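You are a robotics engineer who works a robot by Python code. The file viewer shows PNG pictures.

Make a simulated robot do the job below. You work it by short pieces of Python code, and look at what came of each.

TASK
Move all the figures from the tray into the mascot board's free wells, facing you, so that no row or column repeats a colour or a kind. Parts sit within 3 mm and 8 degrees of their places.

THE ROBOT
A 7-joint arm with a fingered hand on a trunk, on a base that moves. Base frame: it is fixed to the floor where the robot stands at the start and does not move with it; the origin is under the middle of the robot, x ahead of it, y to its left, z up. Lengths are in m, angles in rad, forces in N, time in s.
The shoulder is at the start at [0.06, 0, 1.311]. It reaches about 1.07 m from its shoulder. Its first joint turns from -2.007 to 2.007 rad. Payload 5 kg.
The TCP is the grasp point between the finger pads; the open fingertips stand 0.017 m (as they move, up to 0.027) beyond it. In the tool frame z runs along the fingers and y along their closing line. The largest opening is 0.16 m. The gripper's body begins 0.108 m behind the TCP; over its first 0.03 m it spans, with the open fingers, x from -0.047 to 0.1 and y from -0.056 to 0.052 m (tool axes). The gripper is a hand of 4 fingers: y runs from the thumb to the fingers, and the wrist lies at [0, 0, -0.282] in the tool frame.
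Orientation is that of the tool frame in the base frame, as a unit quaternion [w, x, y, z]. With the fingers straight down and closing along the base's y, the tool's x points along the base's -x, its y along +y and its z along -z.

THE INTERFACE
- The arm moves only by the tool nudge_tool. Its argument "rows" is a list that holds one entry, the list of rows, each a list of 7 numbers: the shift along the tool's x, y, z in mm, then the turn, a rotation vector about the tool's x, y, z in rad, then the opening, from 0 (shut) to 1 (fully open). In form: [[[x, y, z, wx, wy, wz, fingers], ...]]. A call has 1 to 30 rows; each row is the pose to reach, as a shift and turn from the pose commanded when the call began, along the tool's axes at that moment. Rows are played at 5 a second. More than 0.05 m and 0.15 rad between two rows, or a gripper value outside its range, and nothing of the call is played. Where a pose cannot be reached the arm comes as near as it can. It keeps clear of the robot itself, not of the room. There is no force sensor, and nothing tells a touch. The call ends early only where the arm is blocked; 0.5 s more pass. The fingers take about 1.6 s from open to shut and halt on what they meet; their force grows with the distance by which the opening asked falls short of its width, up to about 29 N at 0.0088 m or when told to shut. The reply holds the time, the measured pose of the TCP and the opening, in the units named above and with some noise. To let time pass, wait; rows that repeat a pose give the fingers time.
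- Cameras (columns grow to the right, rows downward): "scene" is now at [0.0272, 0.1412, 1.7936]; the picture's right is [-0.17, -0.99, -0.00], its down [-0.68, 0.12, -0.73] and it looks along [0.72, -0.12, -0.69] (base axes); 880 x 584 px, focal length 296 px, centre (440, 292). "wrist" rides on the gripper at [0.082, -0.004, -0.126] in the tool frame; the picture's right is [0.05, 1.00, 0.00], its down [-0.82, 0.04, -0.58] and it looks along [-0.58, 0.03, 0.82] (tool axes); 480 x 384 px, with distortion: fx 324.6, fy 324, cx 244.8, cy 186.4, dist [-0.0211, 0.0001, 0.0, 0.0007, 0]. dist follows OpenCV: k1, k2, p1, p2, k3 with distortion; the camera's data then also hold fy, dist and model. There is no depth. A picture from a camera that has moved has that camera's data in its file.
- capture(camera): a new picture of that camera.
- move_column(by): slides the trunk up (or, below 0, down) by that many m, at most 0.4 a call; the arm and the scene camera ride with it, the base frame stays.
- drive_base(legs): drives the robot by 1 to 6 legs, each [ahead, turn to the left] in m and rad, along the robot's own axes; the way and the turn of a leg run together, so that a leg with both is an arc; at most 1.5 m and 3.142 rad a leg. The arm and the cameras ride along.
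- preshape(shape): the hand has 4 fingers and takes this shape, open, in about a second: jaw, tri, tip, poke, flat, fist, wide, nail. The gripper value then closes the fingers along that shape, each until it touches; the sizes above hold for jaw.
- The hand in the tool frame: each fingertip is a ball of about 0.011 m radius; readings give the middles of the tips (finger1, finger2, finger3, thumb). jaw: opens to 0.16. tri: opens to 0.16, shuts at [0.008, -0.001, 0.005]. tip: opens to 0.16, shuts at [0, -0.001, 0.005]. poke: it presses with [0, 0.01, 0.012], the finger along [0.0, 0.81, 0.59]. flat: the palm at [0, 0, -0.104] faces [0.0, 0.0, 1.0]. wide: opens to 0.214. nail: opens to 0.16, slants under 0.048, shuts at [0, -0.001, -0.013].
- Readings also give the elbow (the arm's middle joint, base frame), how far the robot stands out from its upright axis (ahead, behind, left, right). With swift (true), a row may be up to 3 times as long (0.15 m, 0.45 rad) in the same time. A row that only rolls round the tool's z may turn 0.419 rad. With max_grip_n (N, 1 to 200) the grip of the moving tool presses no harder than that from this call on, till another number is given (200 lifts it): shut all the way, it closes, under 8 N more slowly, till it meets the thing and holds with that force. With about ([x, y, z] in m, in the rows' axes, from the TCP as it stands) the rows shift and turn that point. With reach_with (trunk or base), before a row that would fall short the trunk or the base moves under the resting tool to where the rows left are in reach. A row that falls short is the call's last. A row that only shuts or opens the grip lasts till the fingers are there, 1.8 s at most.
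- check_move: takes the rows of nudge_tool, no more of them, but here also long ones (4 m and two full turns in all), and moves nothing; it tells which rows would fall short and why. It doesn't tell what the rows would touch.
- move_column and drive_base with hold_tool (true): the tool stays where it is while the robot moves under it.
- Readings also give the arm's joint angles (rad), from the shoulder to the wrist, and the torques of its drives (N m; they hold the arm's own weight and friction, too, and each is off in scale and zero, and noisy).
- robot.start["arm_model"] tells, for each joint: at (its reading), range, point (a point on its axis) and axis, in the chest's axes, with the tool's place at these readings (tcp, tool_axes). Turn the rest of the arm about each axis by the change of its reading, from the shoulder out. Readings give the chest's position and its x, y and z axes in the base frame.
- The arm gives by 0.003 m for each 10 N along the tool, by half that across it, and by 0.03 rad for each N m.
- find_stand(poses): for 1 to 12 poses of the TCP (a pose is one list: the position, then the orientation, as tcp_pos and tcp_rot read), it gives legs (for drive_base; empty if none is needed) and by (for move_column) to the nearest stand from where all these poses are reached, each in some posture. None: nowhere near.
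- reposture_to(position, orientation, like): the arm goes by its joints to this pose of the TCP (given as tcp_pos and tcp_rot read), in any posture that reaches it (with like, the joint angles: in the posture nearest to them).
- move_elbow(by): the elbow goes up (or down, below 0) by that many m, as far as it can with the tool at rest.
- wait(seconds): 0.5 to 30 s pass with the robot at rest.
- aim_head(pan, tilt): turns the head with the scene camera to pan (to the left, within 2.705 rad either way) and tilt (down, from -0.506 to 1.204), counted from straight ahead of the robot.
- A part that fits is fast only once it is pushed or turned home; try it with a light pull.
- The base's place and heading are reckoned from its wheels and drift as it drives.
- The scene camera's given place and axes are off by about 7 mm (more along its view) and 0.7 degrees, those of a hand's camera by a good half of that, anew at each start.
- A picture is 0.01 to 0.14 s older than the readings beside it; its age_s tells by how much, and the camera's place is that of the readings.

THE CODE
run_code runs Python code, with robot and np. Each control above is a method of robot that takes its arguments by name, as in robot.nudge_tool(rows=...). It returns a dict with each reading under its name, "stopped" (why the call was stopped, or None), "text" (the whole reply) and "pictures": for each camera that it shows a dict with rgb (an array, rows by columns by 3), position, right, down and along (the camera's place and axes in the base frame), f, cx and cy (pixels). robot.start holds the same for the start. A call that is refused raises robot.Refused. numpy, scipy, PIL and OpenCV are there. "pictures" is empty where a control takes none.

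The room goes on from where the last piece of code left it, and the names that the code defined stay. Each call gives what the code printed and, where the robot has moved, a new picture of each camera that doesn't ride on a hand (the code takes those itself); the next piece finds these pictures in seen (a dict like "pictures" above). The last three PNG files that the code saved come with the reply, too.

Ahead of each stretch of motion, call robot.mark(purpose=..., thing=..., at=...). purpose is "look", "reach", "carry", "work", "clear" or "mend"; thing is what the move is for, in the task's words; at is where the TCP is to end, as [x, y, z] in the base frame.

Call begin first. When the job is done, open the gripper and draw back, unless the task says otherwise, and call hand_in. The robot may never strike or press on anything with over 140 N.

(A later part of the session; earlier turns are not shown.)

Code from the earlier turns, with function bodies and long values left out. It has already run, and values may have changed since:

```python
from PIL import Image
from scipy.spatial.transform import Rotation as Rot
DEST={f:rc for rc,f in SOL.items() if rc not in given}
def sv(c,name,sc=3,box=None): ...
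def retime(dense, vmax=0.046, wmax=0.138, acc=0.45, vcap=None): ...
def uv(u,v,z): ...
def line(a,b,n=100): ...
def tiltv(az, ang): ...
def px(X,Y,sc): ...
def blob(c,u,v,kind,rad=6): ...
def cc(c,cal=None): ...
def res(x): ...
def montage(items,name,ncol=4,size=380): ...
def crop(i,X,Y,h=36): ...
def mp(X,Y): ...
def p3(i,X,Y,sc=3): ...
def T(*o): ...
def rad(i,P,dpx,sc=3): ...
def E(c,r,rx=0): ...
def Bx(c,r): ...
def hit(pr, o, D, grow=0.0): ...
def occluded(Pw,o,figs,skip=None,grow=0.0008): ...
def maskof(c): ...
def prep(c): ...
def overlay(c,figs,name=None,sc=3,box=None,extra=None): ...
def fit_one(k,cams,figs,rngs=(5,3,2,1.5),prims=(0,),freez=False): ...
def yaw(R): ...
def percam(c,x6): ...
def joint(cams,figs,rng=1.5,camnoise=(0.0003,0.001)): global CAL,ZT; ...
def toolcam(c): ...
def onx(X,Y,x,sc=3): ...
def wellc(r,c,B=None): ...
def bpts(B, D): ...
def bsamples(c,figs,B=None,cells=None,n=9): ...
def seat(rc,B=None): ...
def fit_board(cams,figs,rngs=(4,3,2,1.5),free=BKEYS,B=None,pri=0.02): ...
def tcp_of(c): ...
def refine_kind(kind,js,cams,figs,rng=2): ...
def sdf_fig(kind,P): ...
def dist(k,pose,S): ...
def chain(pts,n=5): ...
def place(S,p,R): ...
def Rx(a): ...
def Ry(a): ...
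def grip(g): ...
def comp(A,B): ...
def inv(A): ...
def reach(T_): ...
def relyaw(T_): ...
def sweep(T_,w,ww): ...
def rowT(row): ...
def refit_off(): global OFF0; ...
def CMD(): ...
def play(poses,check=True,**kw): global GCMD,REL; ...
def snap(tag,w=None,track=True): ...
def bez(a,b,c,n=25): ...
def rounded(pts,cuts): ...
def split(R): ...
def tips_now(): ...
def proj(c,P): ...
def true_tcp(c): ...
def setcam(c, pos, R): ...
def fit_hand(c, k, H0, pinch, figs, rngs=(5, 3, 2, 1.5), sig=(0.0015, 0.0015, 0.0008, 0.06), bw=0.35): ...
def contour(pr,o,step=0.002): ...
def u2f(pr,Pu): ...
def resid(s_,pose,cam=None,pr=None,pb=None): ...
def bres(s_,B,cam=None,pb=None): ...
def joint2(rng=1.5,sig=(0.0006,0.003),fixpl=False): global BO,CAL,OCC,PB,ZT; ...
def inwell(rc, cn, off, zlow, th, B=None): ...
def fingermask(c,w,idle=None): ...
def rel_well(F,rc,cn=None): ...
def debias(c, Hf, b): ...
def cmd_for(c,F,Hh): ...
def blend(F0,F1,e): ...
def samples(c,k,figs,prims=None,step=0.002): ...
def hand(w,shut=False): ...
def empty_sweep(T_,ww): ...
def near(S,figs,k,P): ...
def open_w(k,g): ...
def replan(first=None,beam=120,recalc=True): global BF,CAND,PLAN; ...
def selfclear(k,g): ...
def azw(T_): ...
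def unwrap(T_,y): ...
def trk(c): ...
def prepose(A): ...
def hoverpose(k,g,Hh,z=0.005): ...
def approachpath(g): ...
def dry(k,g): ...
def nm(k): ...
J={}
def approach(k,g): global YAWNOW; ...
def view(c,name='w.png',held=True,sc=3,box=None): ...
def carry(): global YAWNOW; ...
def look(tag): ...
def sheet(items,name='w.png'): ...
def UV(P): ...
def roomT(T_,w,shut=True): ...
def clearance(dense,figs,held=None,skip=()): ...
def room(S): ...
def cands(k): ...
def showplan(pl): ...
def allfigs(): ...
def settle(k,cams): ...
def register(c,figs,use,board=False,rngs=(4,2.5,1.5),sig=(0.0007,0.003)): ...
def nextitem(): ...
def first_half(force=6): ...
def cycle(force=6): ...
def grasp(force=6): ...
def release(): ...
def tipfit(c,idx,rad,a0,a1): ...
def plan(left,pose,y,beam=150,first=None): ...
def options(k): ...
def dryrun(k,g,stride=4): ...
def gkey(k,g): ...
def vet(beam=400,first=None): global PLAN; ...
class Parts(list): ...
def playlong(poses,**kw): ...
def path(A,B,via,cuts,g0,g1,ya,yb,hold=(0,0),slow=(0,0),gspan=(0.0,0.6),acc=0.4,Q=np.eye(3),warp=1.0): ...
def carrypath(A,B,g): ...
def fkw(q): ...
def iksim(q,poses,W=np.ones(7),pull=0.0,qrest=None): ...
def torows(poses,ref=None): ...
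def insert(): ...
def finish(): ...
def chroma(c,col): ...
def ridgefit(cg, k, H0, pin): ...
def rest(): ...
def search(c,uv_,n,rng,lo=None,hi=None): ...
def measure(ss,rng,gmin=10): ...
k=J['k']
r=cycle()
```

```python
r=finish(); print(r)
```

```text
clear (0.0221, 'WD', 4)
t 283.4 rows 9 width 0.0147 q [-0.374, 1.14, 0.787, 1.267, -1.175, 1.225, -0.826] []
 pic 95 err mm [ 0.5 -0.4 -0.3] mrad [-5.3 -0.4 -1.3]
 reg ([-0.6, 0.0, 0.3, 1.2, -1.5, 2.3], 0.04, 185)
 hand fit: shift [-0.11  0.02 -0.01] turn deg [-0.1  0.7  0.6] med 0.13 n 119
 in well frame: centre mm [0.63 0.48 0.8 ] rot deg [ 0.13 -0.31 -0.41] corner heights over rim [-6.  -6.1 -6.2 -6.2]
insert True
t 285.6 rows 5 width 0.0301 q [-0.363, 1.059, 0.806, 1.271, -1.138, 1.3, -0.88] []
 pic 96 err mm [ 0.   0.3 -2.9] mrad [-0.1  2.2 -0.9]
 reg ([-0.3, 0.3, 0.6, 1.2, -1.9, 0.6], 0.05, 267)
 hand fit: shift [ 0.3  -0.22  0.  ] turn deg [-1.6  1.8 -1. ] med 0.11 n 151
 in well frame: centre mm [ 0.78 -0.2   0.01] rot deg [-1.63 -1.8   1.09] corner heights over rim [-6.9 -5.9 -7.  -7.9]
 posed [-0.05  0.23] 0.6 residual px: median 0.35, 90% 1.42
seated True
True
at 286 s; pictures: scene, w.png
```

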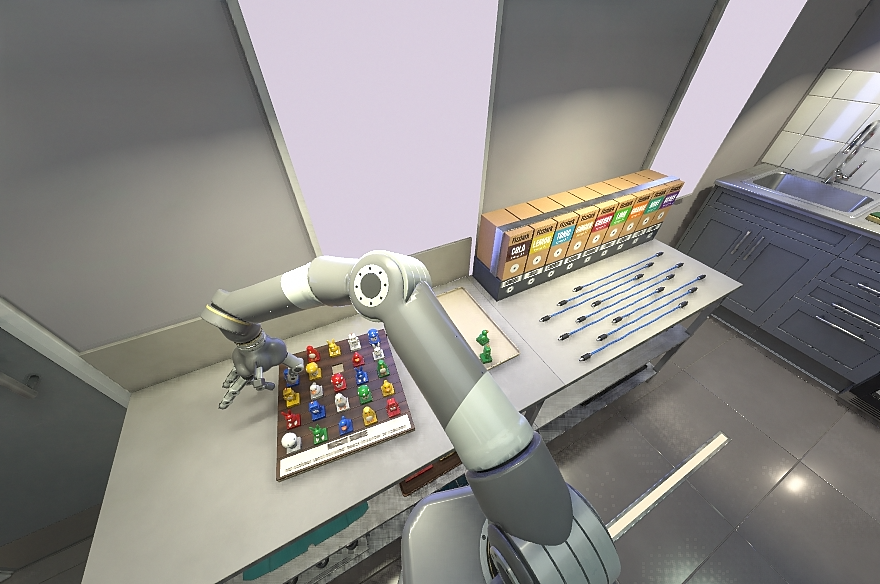

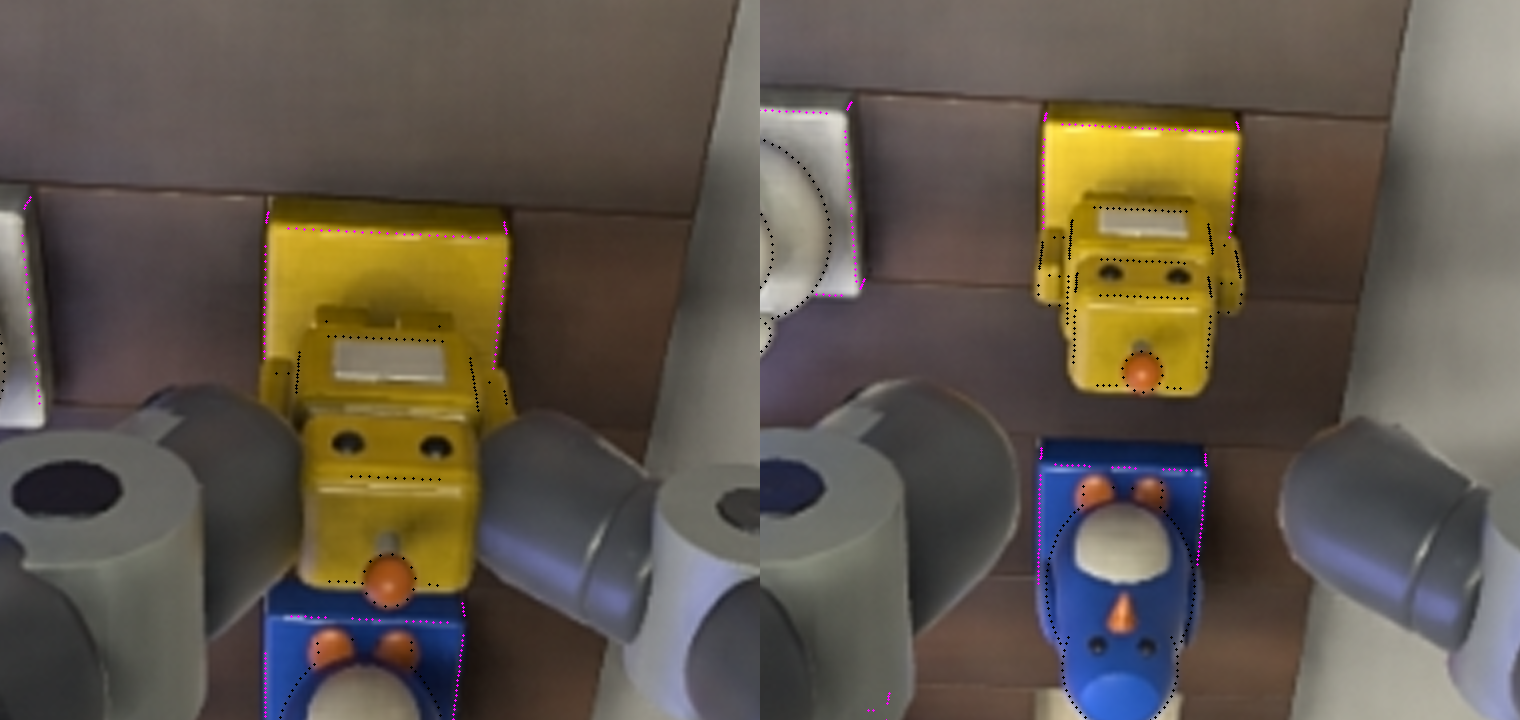

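```python
r=cycle(); print(r)
```

```text
GX dry: every row is in reach | rows 17 18 | clear (0.0252, 'YX', 12) (0.0173, 'YR', 297)
t 289.5 rows 17 width 0.0286 q [0.86, 0.82, 0.822, 1.859, -1.063, 0.97, -1.531] []
 pic 97 err mm [-0.1 -1.  -2.4] mrad [ 2.4 -4.1  5.2]
 reg ([0.3, 0.3, 0.2, -0.7, -2.0, -0.5], 0.14, 122)
 seen {'GD': (0.3, -0.9, 0.07, 53), 'GX': (0.0, -0.3, 0.14, 77)}
approach True
 descent clear (0.005, 'GX', 87)
t 292.1 rows 7 width 0.0136 q [0.817, 0.883, 0.761, 1.857, -1.103, 0.897, -1.464] []
 tips [[0.0295, 0.1162, -0.0083], [-0.0001, 0.0179, 0.0056], [-0.0301, 0.1141, -0.0049], [-0.0003, -0.0183, 0.0039]]
 pic 98 err mm [-0.3  0.1 -0.7] mrad [ 3.5 -3.7  2.8]
 reg ([0.4, 0.0, 0.3, -0.2, -1.1, 0.8], 0.11, 32)
 pinch point in tool [-0.2 -1.2  5.7]
 hand fit: shift [-0.24  1.38 -0.  ] turn deg [0.9 0.3 0.3] med 0.1 n 170
grasp True
 clear (0.0177, 'YR', 297)
t 296.1 rows 18 width 0.0135 q [-0.194, 0.963, 0.586, 1.457, -0.881, 0.925, 0.546] []
 tips [[0.03, 0.0998, 0.0031], [0.0004, 0.0175, 0.0058], [-0.03, 0.0952, 0.0047], [-0.0003, -0.0183, 0.0039]]
 pic 99 err mm [-1.4  1.1 -2.1] mrad [-0.7  4.2 -0.6]
 reg ([0.0, -0.6, 0.7, -0.7, 0.8, 0.5], 0.05, 303)
 hand fit: shift [-0.34  0.47  0.  ] turn deg [-0.3  0.  -0.5] med 0.11 n 140
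 in well frame: centre mm [-0.17 -0.7  13.14] rot deg [-4.32  4.53  0.47] corner heights over rim [3.6 6.2 8.8 6.3]
carry True turn 0.6, plinth from tray pose 1.27 mm, from grasp fit 0.81 mm
 clear (0.0107, 'YR', 4)
t 298.3 rows 9 width 0.0135 q [-0.274, 1.042, 0.541, 1.297, -0.901, 1.112, 0.457] []
 pic 100 err mm [-0.2 -0.9 -0.6] mrad [-3.7  0.8 -0.6]
 reg ([-0.2, 0.5, -0.2, 2.2, 0.3, -0.1], 0.05, 291)
 hand fit: shift [-0.11 -0.48 -0.01] turn deg [ 1.2  0.8 -2.3] med 0.11 n 103
 in well frame: centre mm [0.79 0.24 0.07] rot deg [-0.78 -1.03  2.24] corner heights over rim [-6.8 -6.3 -6.9 -7.4]
insert True
t 300.6 rows 5 width 0.0247 q [-0.253, 0.965, 0.581, 1.302, -0.908, 1.203, 0.417] []
 pic 101 err mm [-0.3  1.2 -1.8] mrad [-4.8 -1.2 -1.6]
 reg ([0.3, 0.1, 0.4, 0.7, 0.1, 2.0], 0.05, 365)
 hand fit: shift [-0.21 -0.92 -0.  ] turn deg [ 1.5 -0.6  1.6] med 0.17 n 172
 in well frame: centre mm [ 1.32  0.35 -0.01] rot deg [ 0.54 -1.52 -1.58] corner heights over rim [-6.3 -6.6 -7.5 -7.2]
 posed [-0.03  0.62] 2.1 residual px: median 0.49, 90% 1.75
seated True
True
at 301 s; pictures: scene, w0.png, w.png
```

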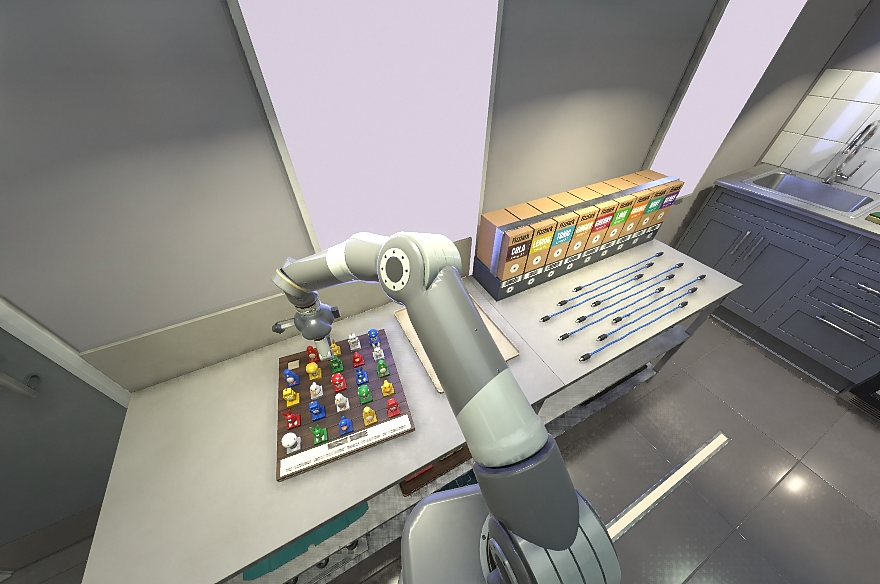

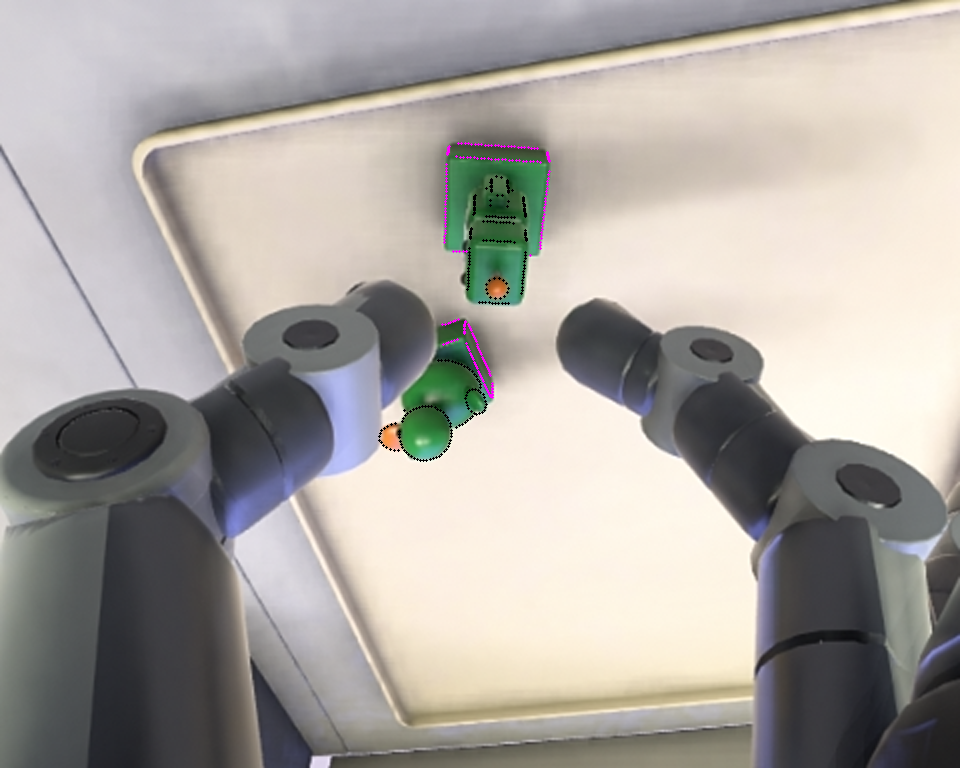

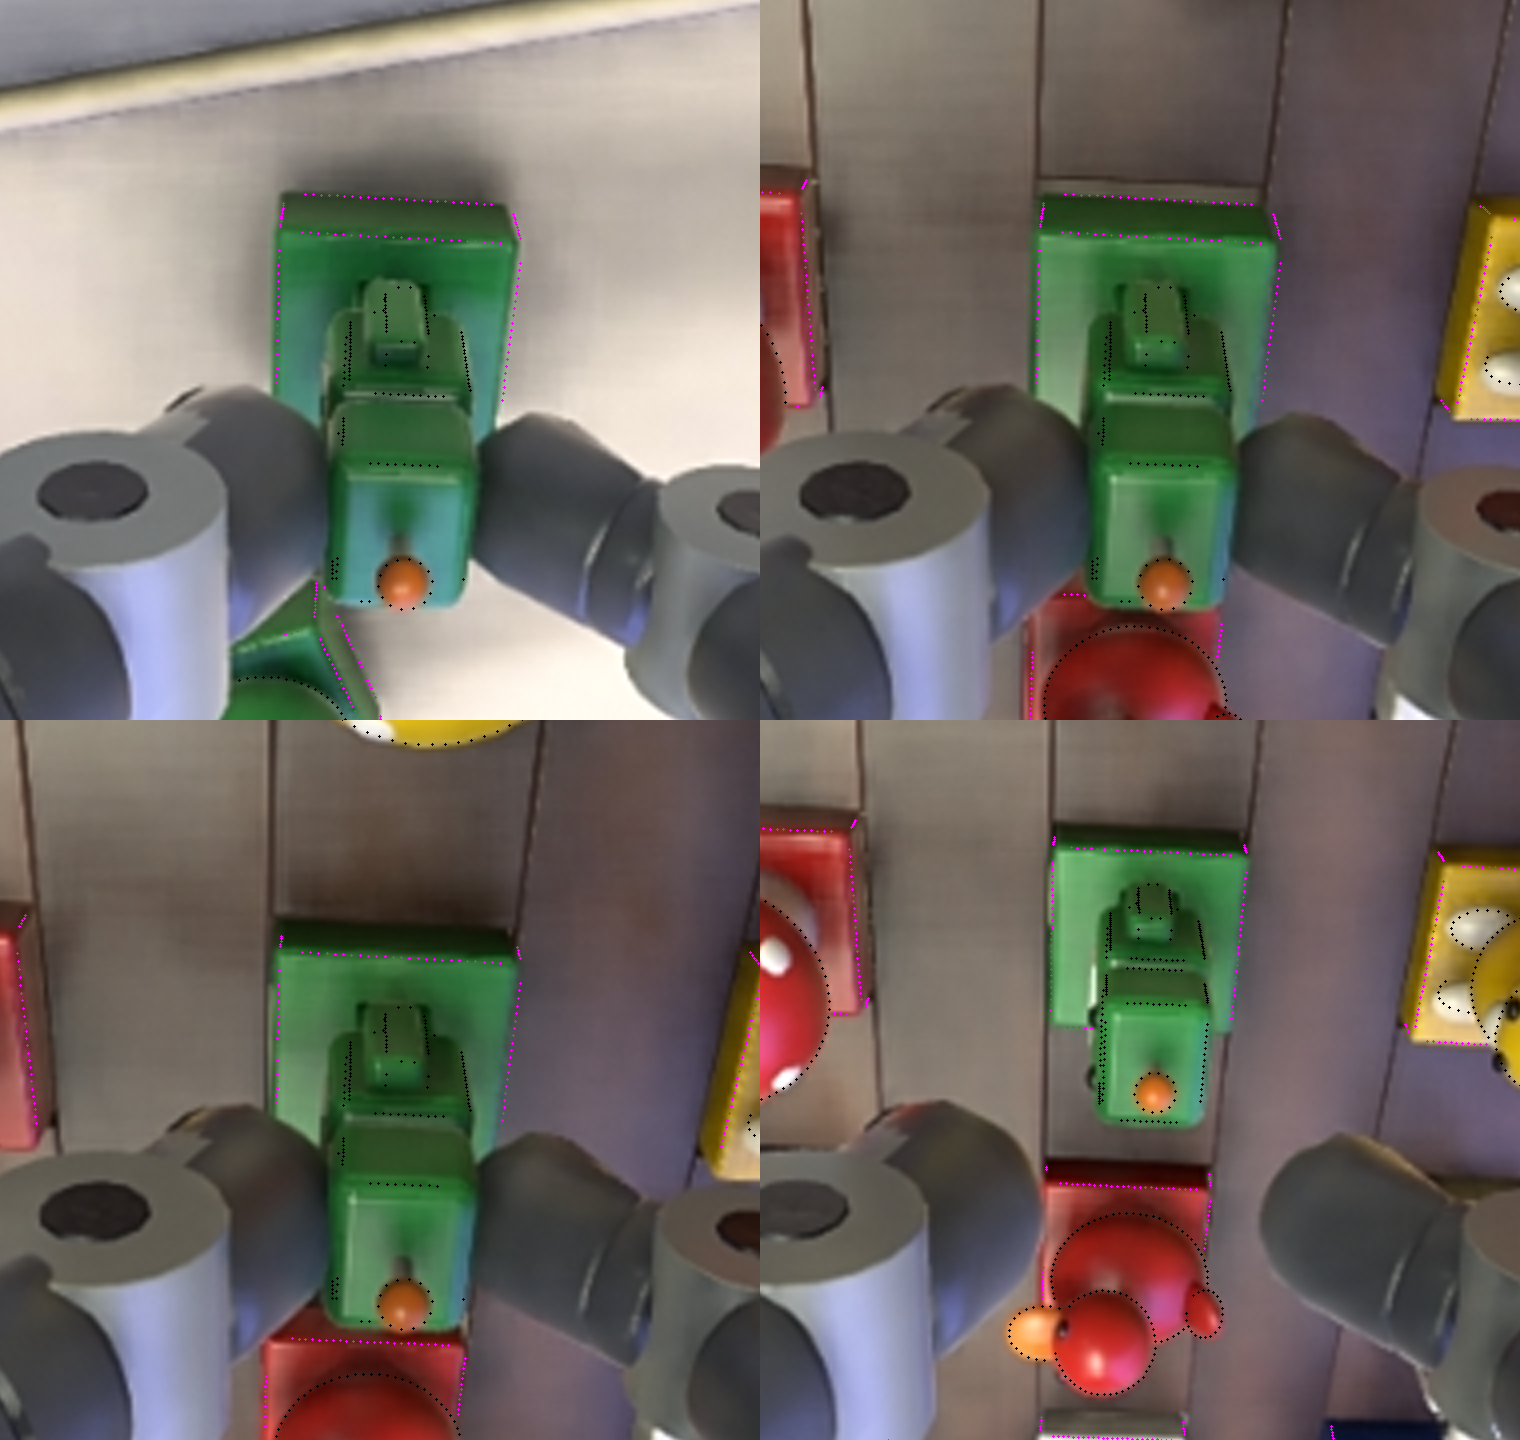

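```python
k,g=nextitem(); print(k,g)
print(robot.start['arm_model'])
```

```text
GD {'a': 180, 'p': (3.9, 0, 45), 'w': 0.019, 'tx': 10, 'ty': 15, 'A': (array([ 0.6565, -0.5135,  0.8755]), array([[-0.0766,  0.9843,  0.1591],
       [ 0.9639,  0.0323,  0.2642],
       [ 0.2549,  0.1736, -0.9513]])), 'B': (array([0.9447, 0.0703, 0.8843]), array([[ 0.9422, -0.2657,  0.204 ],
       [-0.2174, -0.9483, -0.2313],
       [ 0.2549,  0.1736, -0.9513]])), 'ya': np.float64(2.4625230153668136), 'yb': np.float64(-0.5900087522476047), 'ww': 0.028999999999999998, 'cn': (1, -1), 'ca': {'RR': 0.002894793983364976}, 'cb': {'YM': 0.011125658840529684, 'RP': 0.009381383393864535}, 'rm': 0.020649574534390425, 'c0': 1.3}
{'at': [1.39242, 0.50143, -0.29322, 2.05111, 0.05498, 0.72082, 2.67716], 'range': [[-1.95477, 1.95477], [-0.31416, 2.70526], [-2.56563, 2.56563], [0.03491, 2.56563], [-2.86234, 2.86234], [-2.86234, 2.86234], [-3.00197, 3.00197]], 'point': [[0.06, 0.0001, -0.0999], [0.06, 0.0001, 0.0001], [0.0699, -0.0547, 0.1018], [0.0876, -0.2175, 0.3212], [0.0681, -0.3206, 0.2412], [0.0254, -0.4702, 0.0238], [0.0254, -0.4702, -0.0462]], 'axis': [[0.0, -0.0001, -1.0], [0.9841, 0.1774, 0.0], [0.0853, -0.4729, 0.877], [0.9871, -0.0797, -0.139], [-0.1597, -0.5597, -0.8132], [0.7742, -0.3881, -0.5], [0.0, -0.0005, -1.0]], 'slides': [False, False, False, False, False, False, False], 'tcp': [0.0254, -0.4703, -0.2579], 'tool_axes': [[-1.0, 0.0001, 0.0], [0.0001, 1.0, -0.0005], [0.0, -0.0005, -1.0]]}
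at 301 s; pictures: none, as the robot has not moved
```

```python
r=cycle(); print(r)
```

```text
GD dry: every row is in reach | rows 15 22 | clear (0.0254, 'WR', 84) (0.0215, 'WR', 171)
t 304.1 rows 15 width 0.0293 q [0.901, 1.033, 0.817, 1.47, -0.775, 1.145, -0.897] []
 pic 102 err mm [-1.   0.1  1.6] mrad [-1.8  2.4  1.6]
 reg ([0.8, 0.7, -0.0, 2.6, -2.4, -0.4], 0.23, 74)
 seen {'GD': (0.1, 0.3, 0.22, 77)}
approach True
 descent clear (0.0053, 'GD', 99)
t 307.2 rows 8 width 0.0137 q [0.852, 1.115, 0.77, 1.468, -0.78, 1.037, -0.841] []
 tips [[0.0304, 0.1129, -0.0057], [-0.0001, 0.0164, 0.007], [-0.0305, 0.1107, -0.0037], [0.0001, -0.0207, 0.0036]]
 pic 103 err mm [ 1.6 -1.7 -0.6] mrad [-1.7  1.9  1.2]
 reg ([0.0, 0.0, 0.0, 0.0, 0.0, 0.0], None, 0)
 pinch point in tool [ 2.6 -2.1  4. ]
 hand fit: shift [-0.81  0.81 -0.  ] turn deg [ 0.9 -0.4  1. ] med 0.08 n 160
grasp False
False
at 307 s; pictures: scene, w0.png, w.png
```

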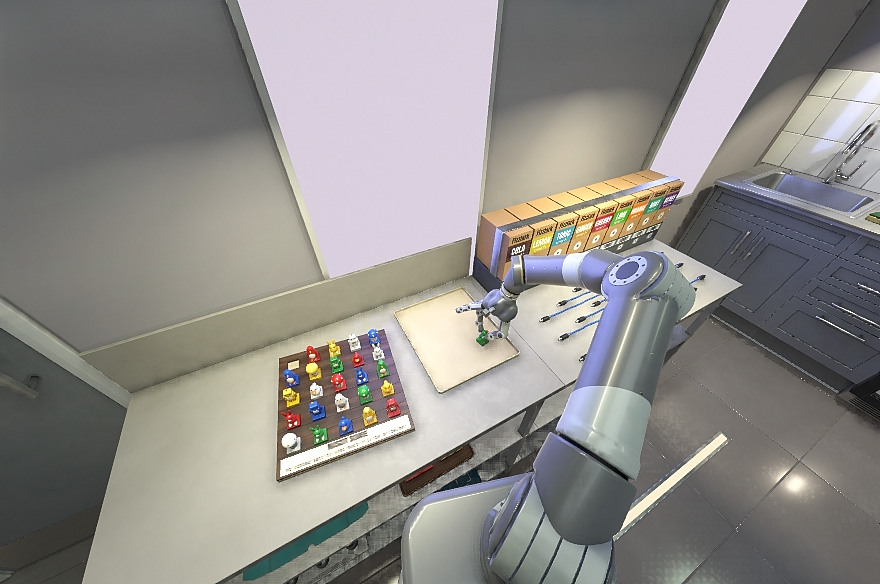

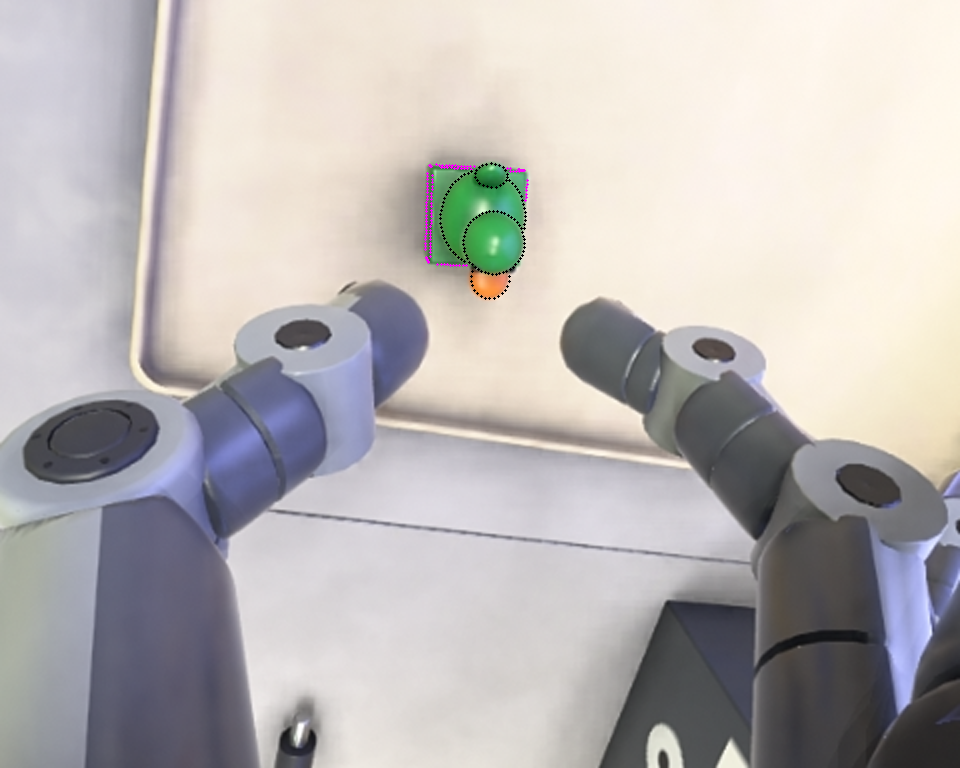

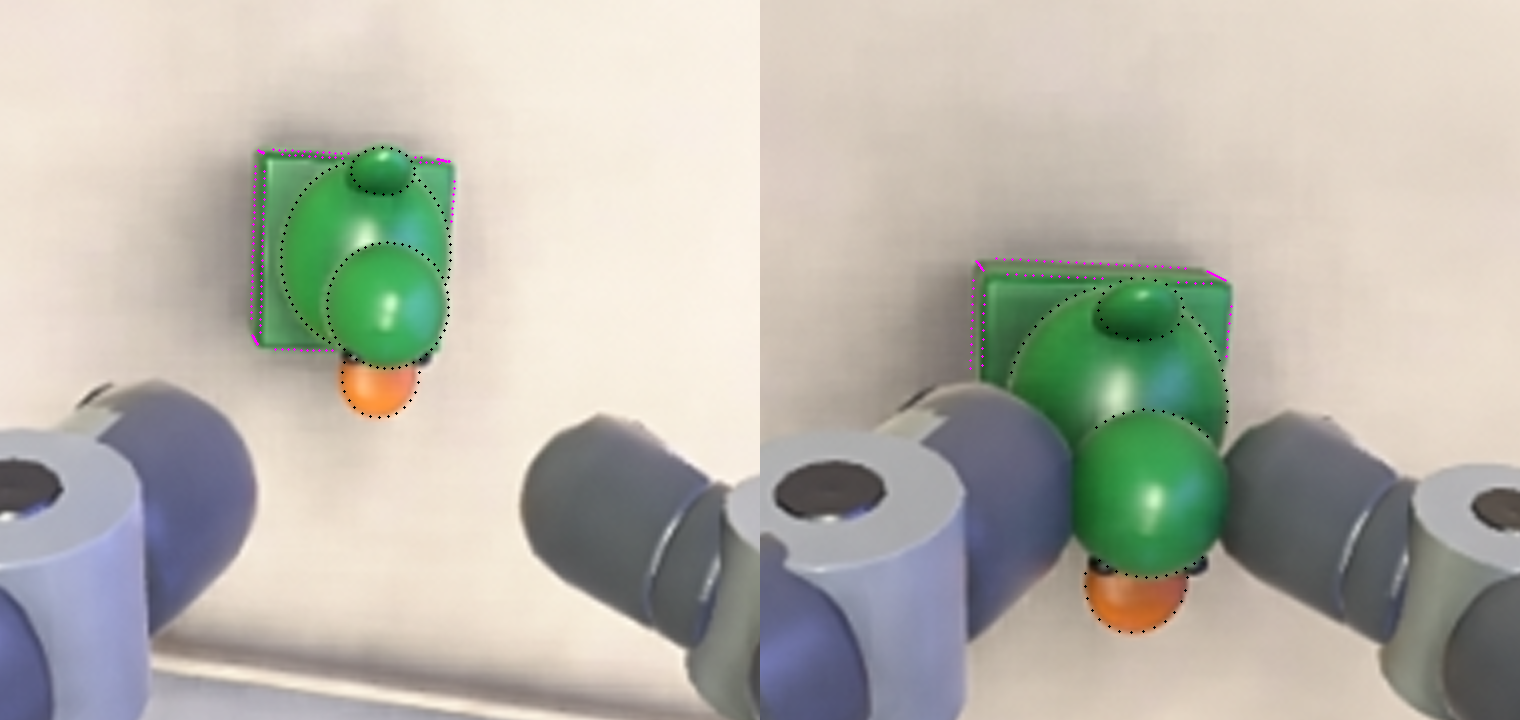

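```python
c=snap('held2 GD'); c['mask']=J['held']['mask']
k=J['k']
print(J['pin'], J['H'], J['w'])
Hn=fit_hand(chroma(c,'G'),k,J['H'],J['pin'],allfigs(),rngs=(3,2,1.5),sig=(0.002,0.002,0.0005,0.05))
pp=np.array(J['g']['p'])/1000
print('head centre in tool', (J['H'][0]+J['H'][1]@pp)*1000, (Hn[0]+Hn[1]@pp)*1000)
print([kk for kk in c.keys()])
figs=allfigs(); figs[k]=comp(c['tcp'],Hn)
overlay(c,figs,'w.png',7,(180,100,315,230))
```

```text
 pic 104 err mm [ 1.6 -1.6 -0.6] mrad [-1.7  1.9  1.1]
[0.0039 0.     0.045 ] (array([-0.006 , -0.0098,  0.0473]), array([[-0.9645, -0.0635,  0.2563],
       [-0.0139,  0.9815,  0.1908],
       [-0.2636,  0.1805, -0.9476]])) 0.0137
 hand fit: shift [ 0.   -0.07  0.03] turn deg [ 0.4 -0.6  0.3] med 0.14 n 136
head centre in tool [ 1.755  -1.2452  3.6181] [ 1.7574 -1.3159  3.6455]
['position', 'right', 'down', 'along', 'f', 'cx', 'cy', 'fy', 'dist', 'model', 'age_s', 'rgb', 'tag', 'cam', 'st', 'id', 'tcp', 'cmd', 'mask']
at 307 s; pictures: w.png
```

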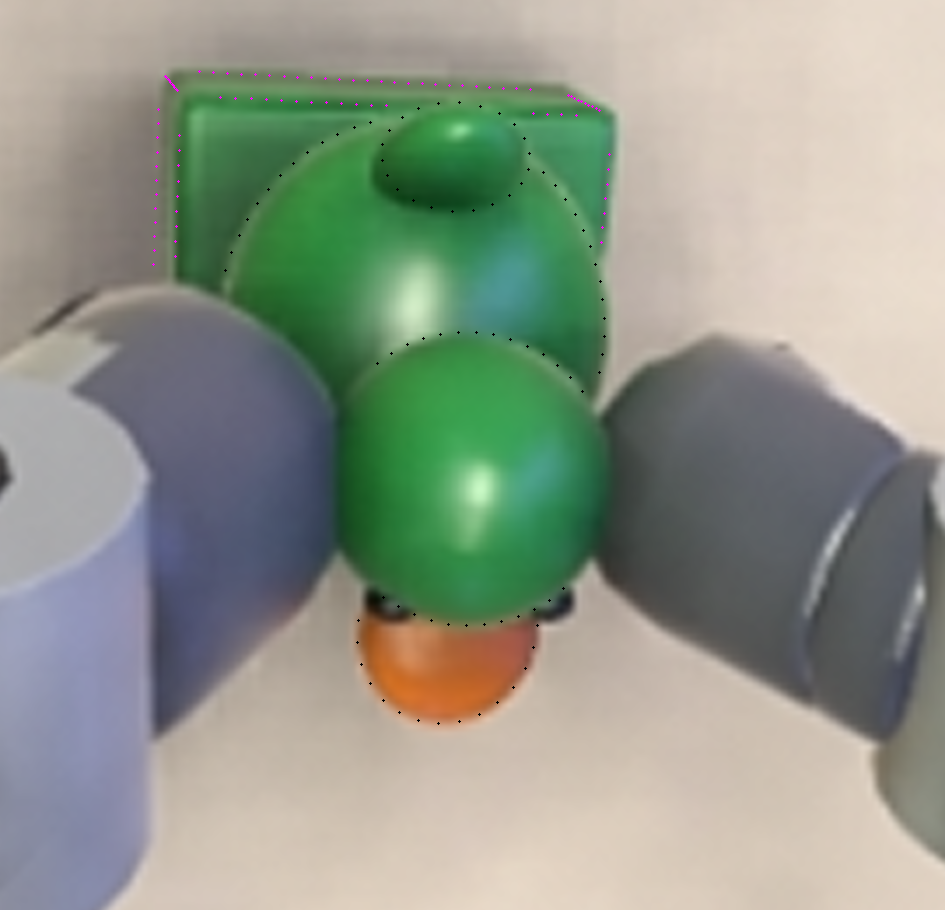

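```python
r=rest(); print(r)
```

```text
clear (0.0212, 'room', -1)
t 312.1 rows 22 width 0.0136 q [-0.894, 1.271, -0.075, 0.756, -0.745, 1.236, 2.075] []
 tips [[0.0291, 0.0945, 0.0046], [-0.0001, 0.0164, 0.007], [-0.0295, 0.0939, 0.0047], [0.0001, -0.0207, 0.0036]]
 pic 105 err mm [-1.1  1.8 -1.3] mrad [ 2.2  2.3 -1.6]
 reg ([-0.1, -0.4, 0.1, -0.8, -0.6, -0.2], 0.04, 227)
 hand fit: shift [-0.31  1.02 -0.  ] turn deg [ 4.1  0.4 -0.1] med 0.1 n 117
 in well frame: centre mm [ 0.72 -1.94 13.36] rot deg [0.55 4.42 1.26] corner heights over rim [5.3 5.  7.6 7.9]
carry False turn 4.1, plinth from tray pose 2.31 mm, from grasp fit 2.08 mm
False
at 312 s; pictures: scene, w.png
```

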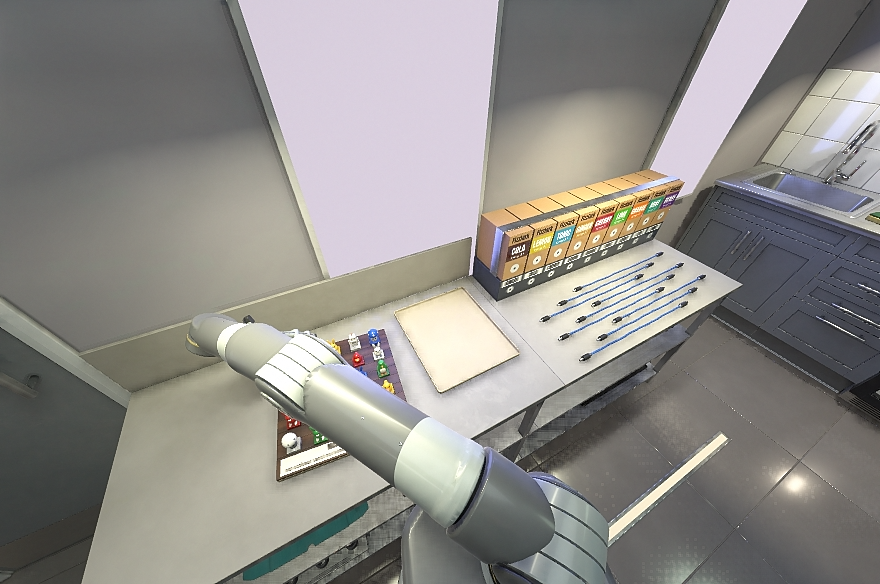

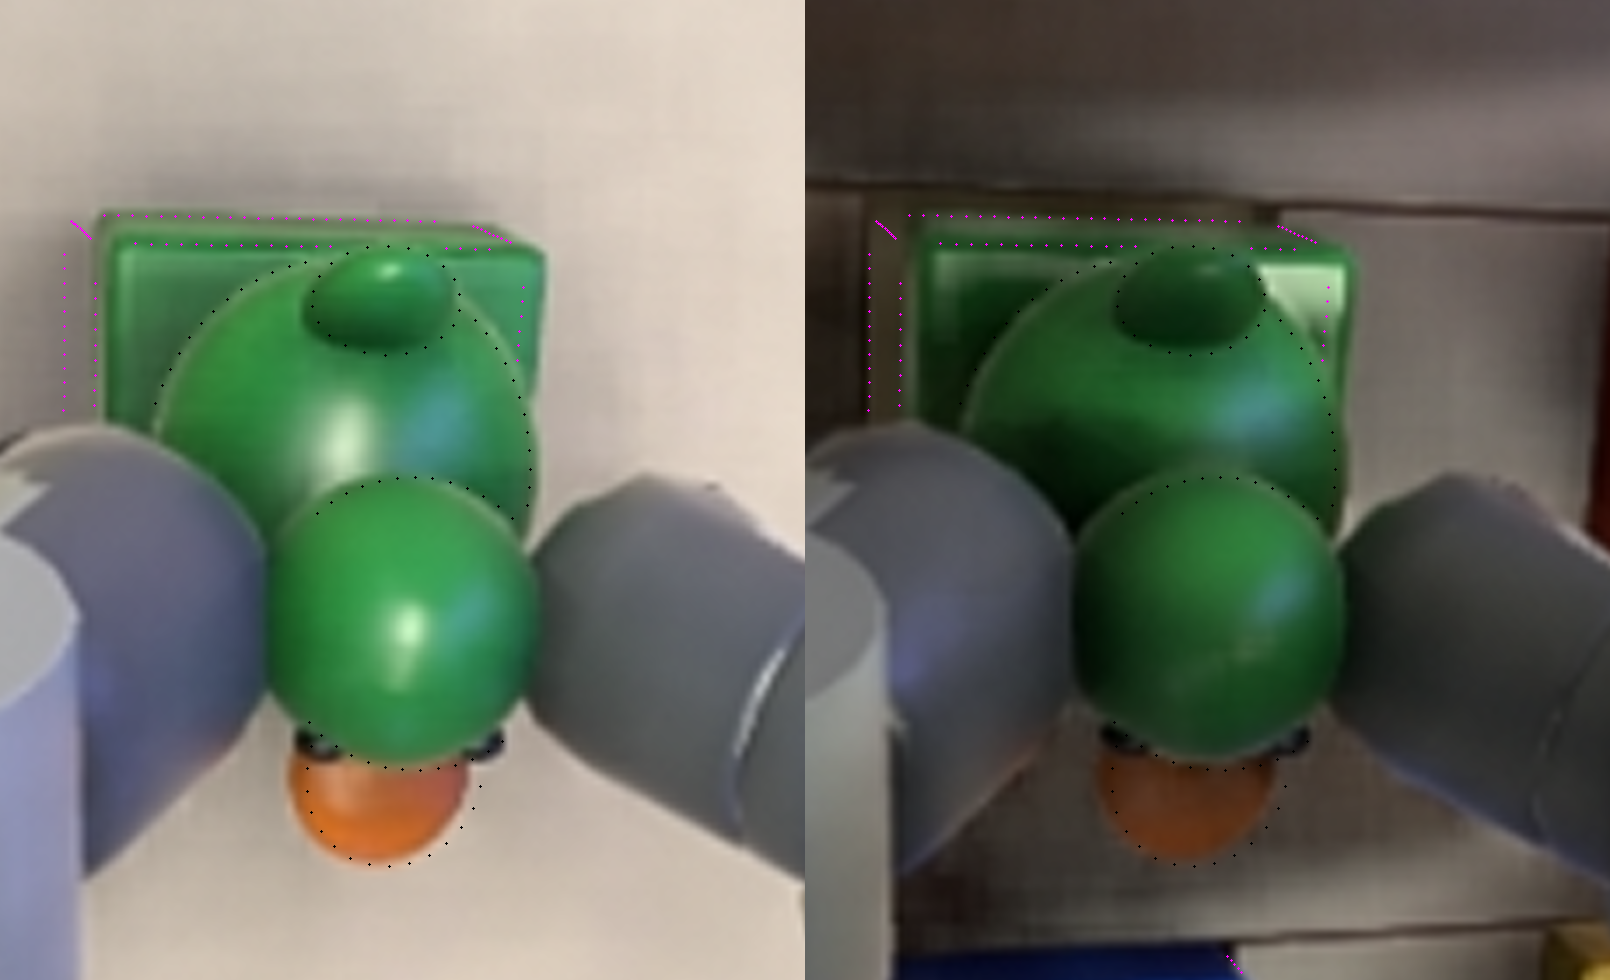

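```python
k=J['k']; pp=J['pin']
res={}
for nm_,c in (('held',J['held']),('hover',J['hover'])):
    for sz in (0.00004,0.002):
        H=fit_hand(chroma(c,'G'),k,J['Hheld'],pp,allfigs(),rngs=(3,2,1.5),sig=(0.0015,0.0015,sz,0.03))
        res[nm_,sz]=H
        print(nm_,sz,'head',np.round((H[0]+H[1]@pp)*1000,2),'base',np.round(H[0]*1000,2))
        if nm_=='hover': rel_well(comp(c['tcp'],H),DEST[k])
rel_well(comp(J['hover']['tcp'],J['Hheld']),DEST[k])
ims=[]
for sz in (0.00004,0.002):
    figs=allfigs(); figs[k]=comp(J['hover']['tcp'],res['hover',sz])
    ims.append(overlay(J['hover'],figs,None,7,(190,90,305,220)))
M=Image.new('RGB',(1610,910)); M.paste(ims[0],(0,0)); M.paste(ims[1],(805,0)); M.save('w.png')
```

```text
 hand fit: shift [-0.   -0.03  0.  ] turn deg [ 0.5 -0.6  0.3] med 0.13 n 135
held 4e-05 head [ 1.75 -1.27  3.62] base [ -6.39 -10.22  47.14]
 hand fit: shift [-0.25  0.04  0.35] turn deg [ 0.6 -0.4  0.3] med 0.15 n 138
held 0.002 head [ 1.51 -1.2   3.97] base [ -6.54 -10.21  47.49]
 hand fit: shift [-0.01 -0.7   0.  ] turn deg [-1.5 -0.3  1. ] med 0.09 n 121
hover 4e-05 head [ 1.75 -1.95  3.62] base [-6.11 -9.44 47.46]
 in well frame: centre mm [ 0.48  0.61 13.22] rot deg [ 5.63  4.43 -1.5 ] corner heights over rim [6.6 3.4 6.  9.2]
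 hand fit: shift [-0.42 -0.73  1.01] turn deg [-1.7 -0.3  1. ] med 0.1 n 126
hover 0.002 head [ 1.33 -1.97  4.63] base [-6.51 -9.33 48.5 ]
 in well frame: centre mm [ 0.51  1.01 12.18] rot deg [ 5.79  4.46 -1.61] corner heights over rim [5.6 2.3 4.9 8.3]
 in well frame: centre mm [ 0.45  0.23 13.32] rot deg [ 4.46  4.38 -0.1 ] corner heights over rim [6.4 3.8 6.4 9. ]
at 312 s; pictures: w.png
```

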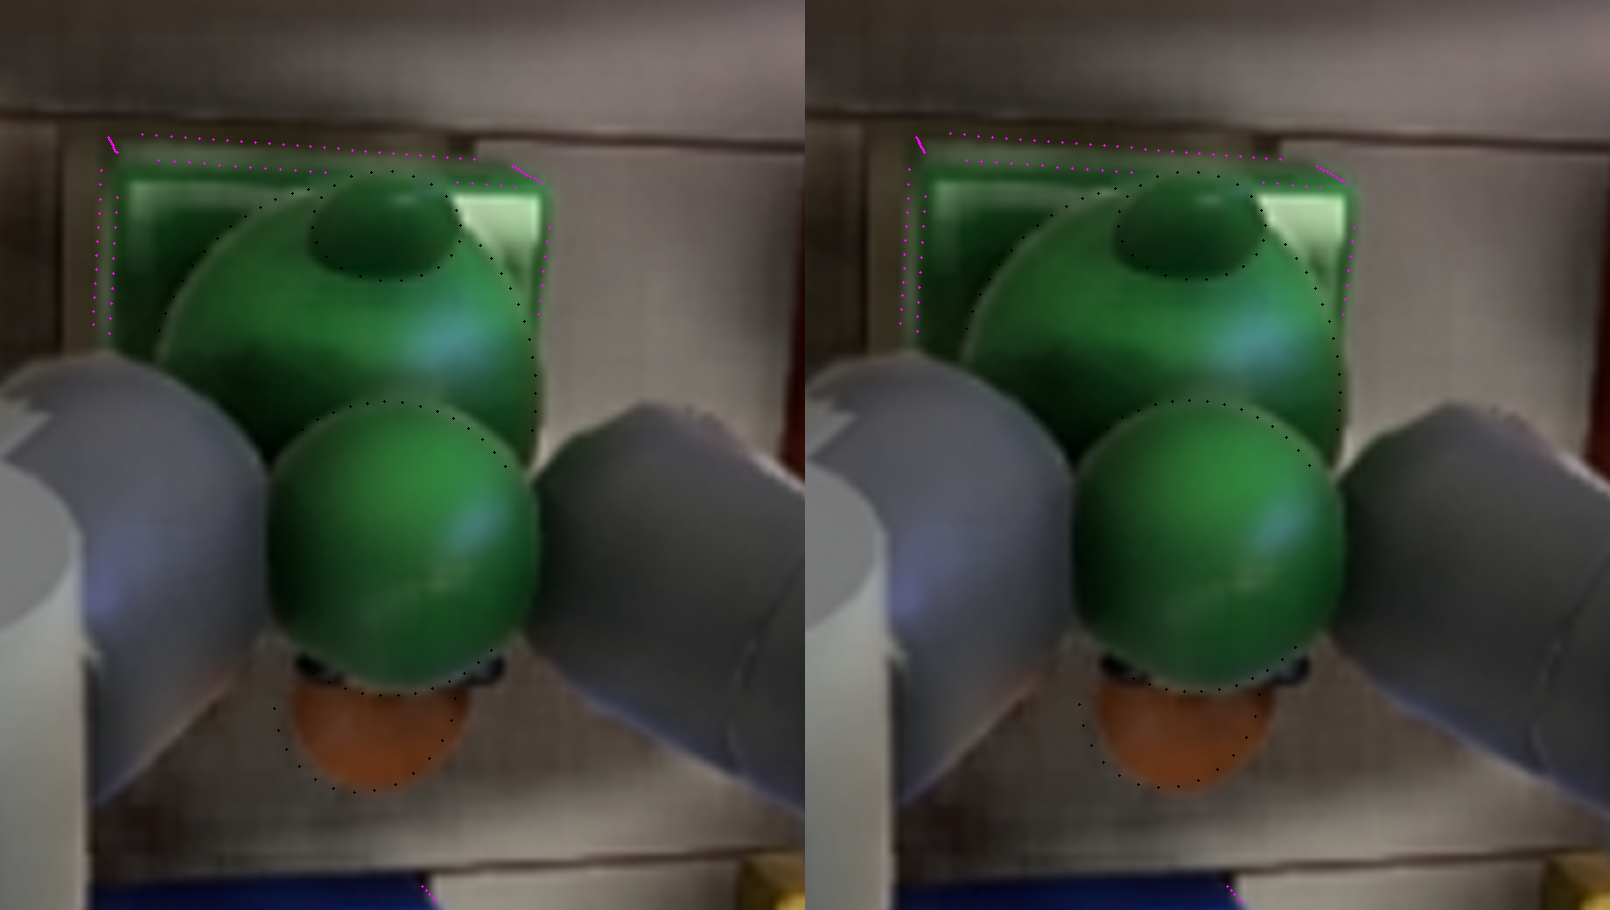

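```python
c=J['hover']
cb=dict(c); cb['rgb']=(np.clip((c['rgb']/255.)**0.6*1.15,0,1)*255).astype(np.uint8); cb.pop('sm',None)
def tweak(H,sh,rot):
    pc=H[0]+H[1]@pp; R=Rot.from_rotvec(np.radians(rot)).as_matrix()@H[1]; return pc+np.array(sh)/1000-R@pp,R
Ht=tweak(J['Hheld'],[-0.3,0.1,0.5],[-0.6,-0.2,0])
ims=[]
for H in (J['Hheld'],Ht):
    figs=allfigs(); figs[k]=comp(c['tcp'],H); rel_well(figs[k],DEST[k])
    ims.append(overlay(cb,figs,None,8,(190,95,290,215)))
M=Image.new('RGB',(1600,960)); M.paste(ims[0],(0,0)); M.paste(ims[1],(800,0)); M.save('w.png')
figs=allfigs(); figs[k]=comp(c['tcp'],Ht); overlay(cb,figs,'w0.png',2)
```

```text
in well frame: centre mm [ 0.45  0.23 13.32] rot deg [ 4.46  4.38 -0.1 ] corner heights over rim [6.4 3.8 6.4 9. ]
 in well frame: centre mm [ 0.69  0.95 12.82] rot deg [ 5.03  4.23 -0.32] corner heights over rim [6.1 3.2 5.7 8.6]
at 312 s; pictures: w.png, w0.png
```

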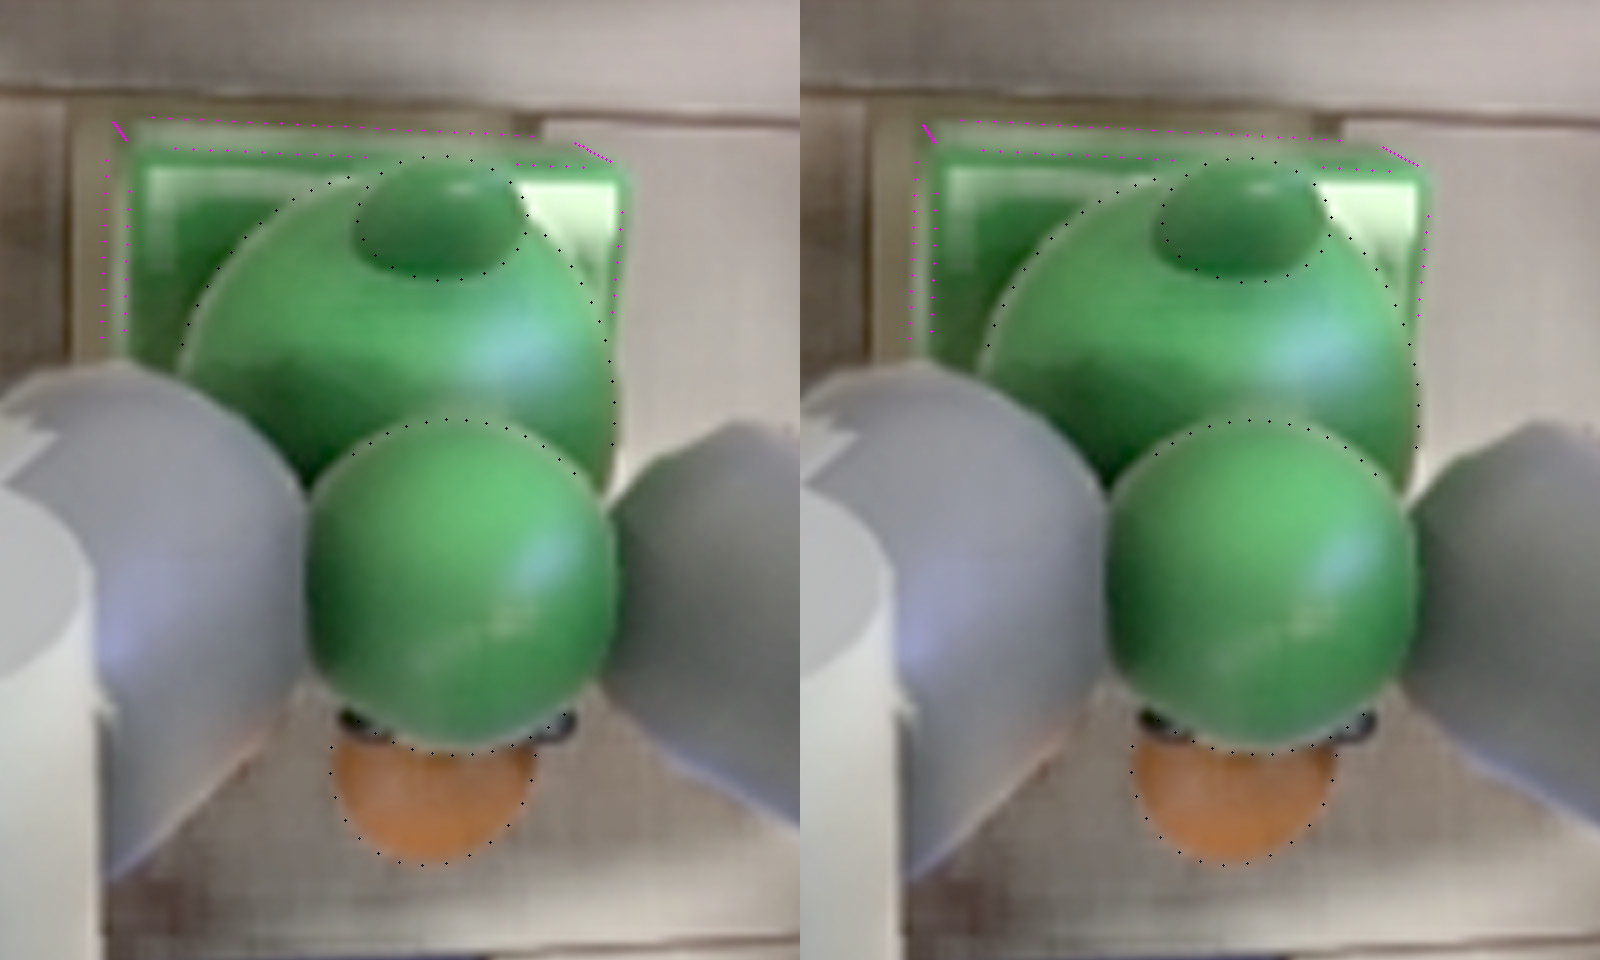

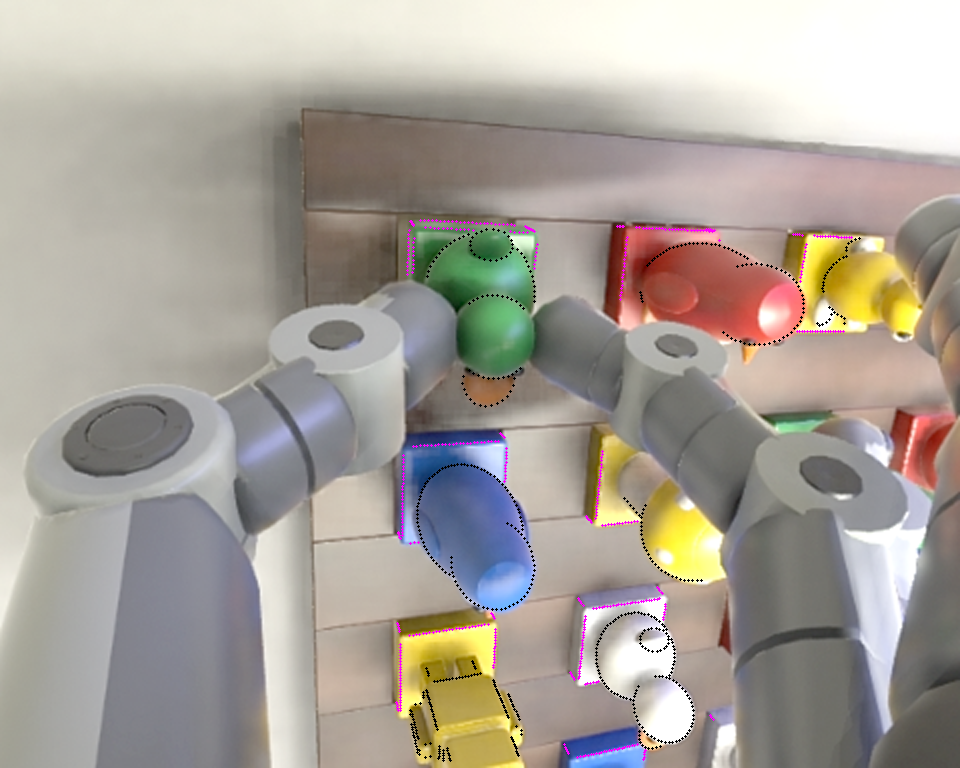

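```python
J['H']=Ht
r=finish(); print(r)
```

```text
 clear (0.0127, 'RP', 7)
t 314.4 rows 9 width 0.014 q [-0.819, 1.279, -0.003, 0.737, -0.679, 1.211, 1.995] []
 pic 106 err mm [ 0.4  0.6 -0.5] mrad [ 4.3  0.1 -0.8]
 reg ([-0.2, -0.4, 0.5, -1.1, 1.2, 0.6], 0.04, 176)
 hand fit: shift [ 0.1   0.1  -0.01] turn deg [0.6 1.3 0.3] med 0.06 n 111
 in well frame: centre mm [-2.18 -0.21  0.93] rot deg [-0.75  1.27  0.19] corner heights over rim [-6.6 -6.1 -5.4 -5.8]
insert False
False
at 314 s; pictures: scene, w.png
```

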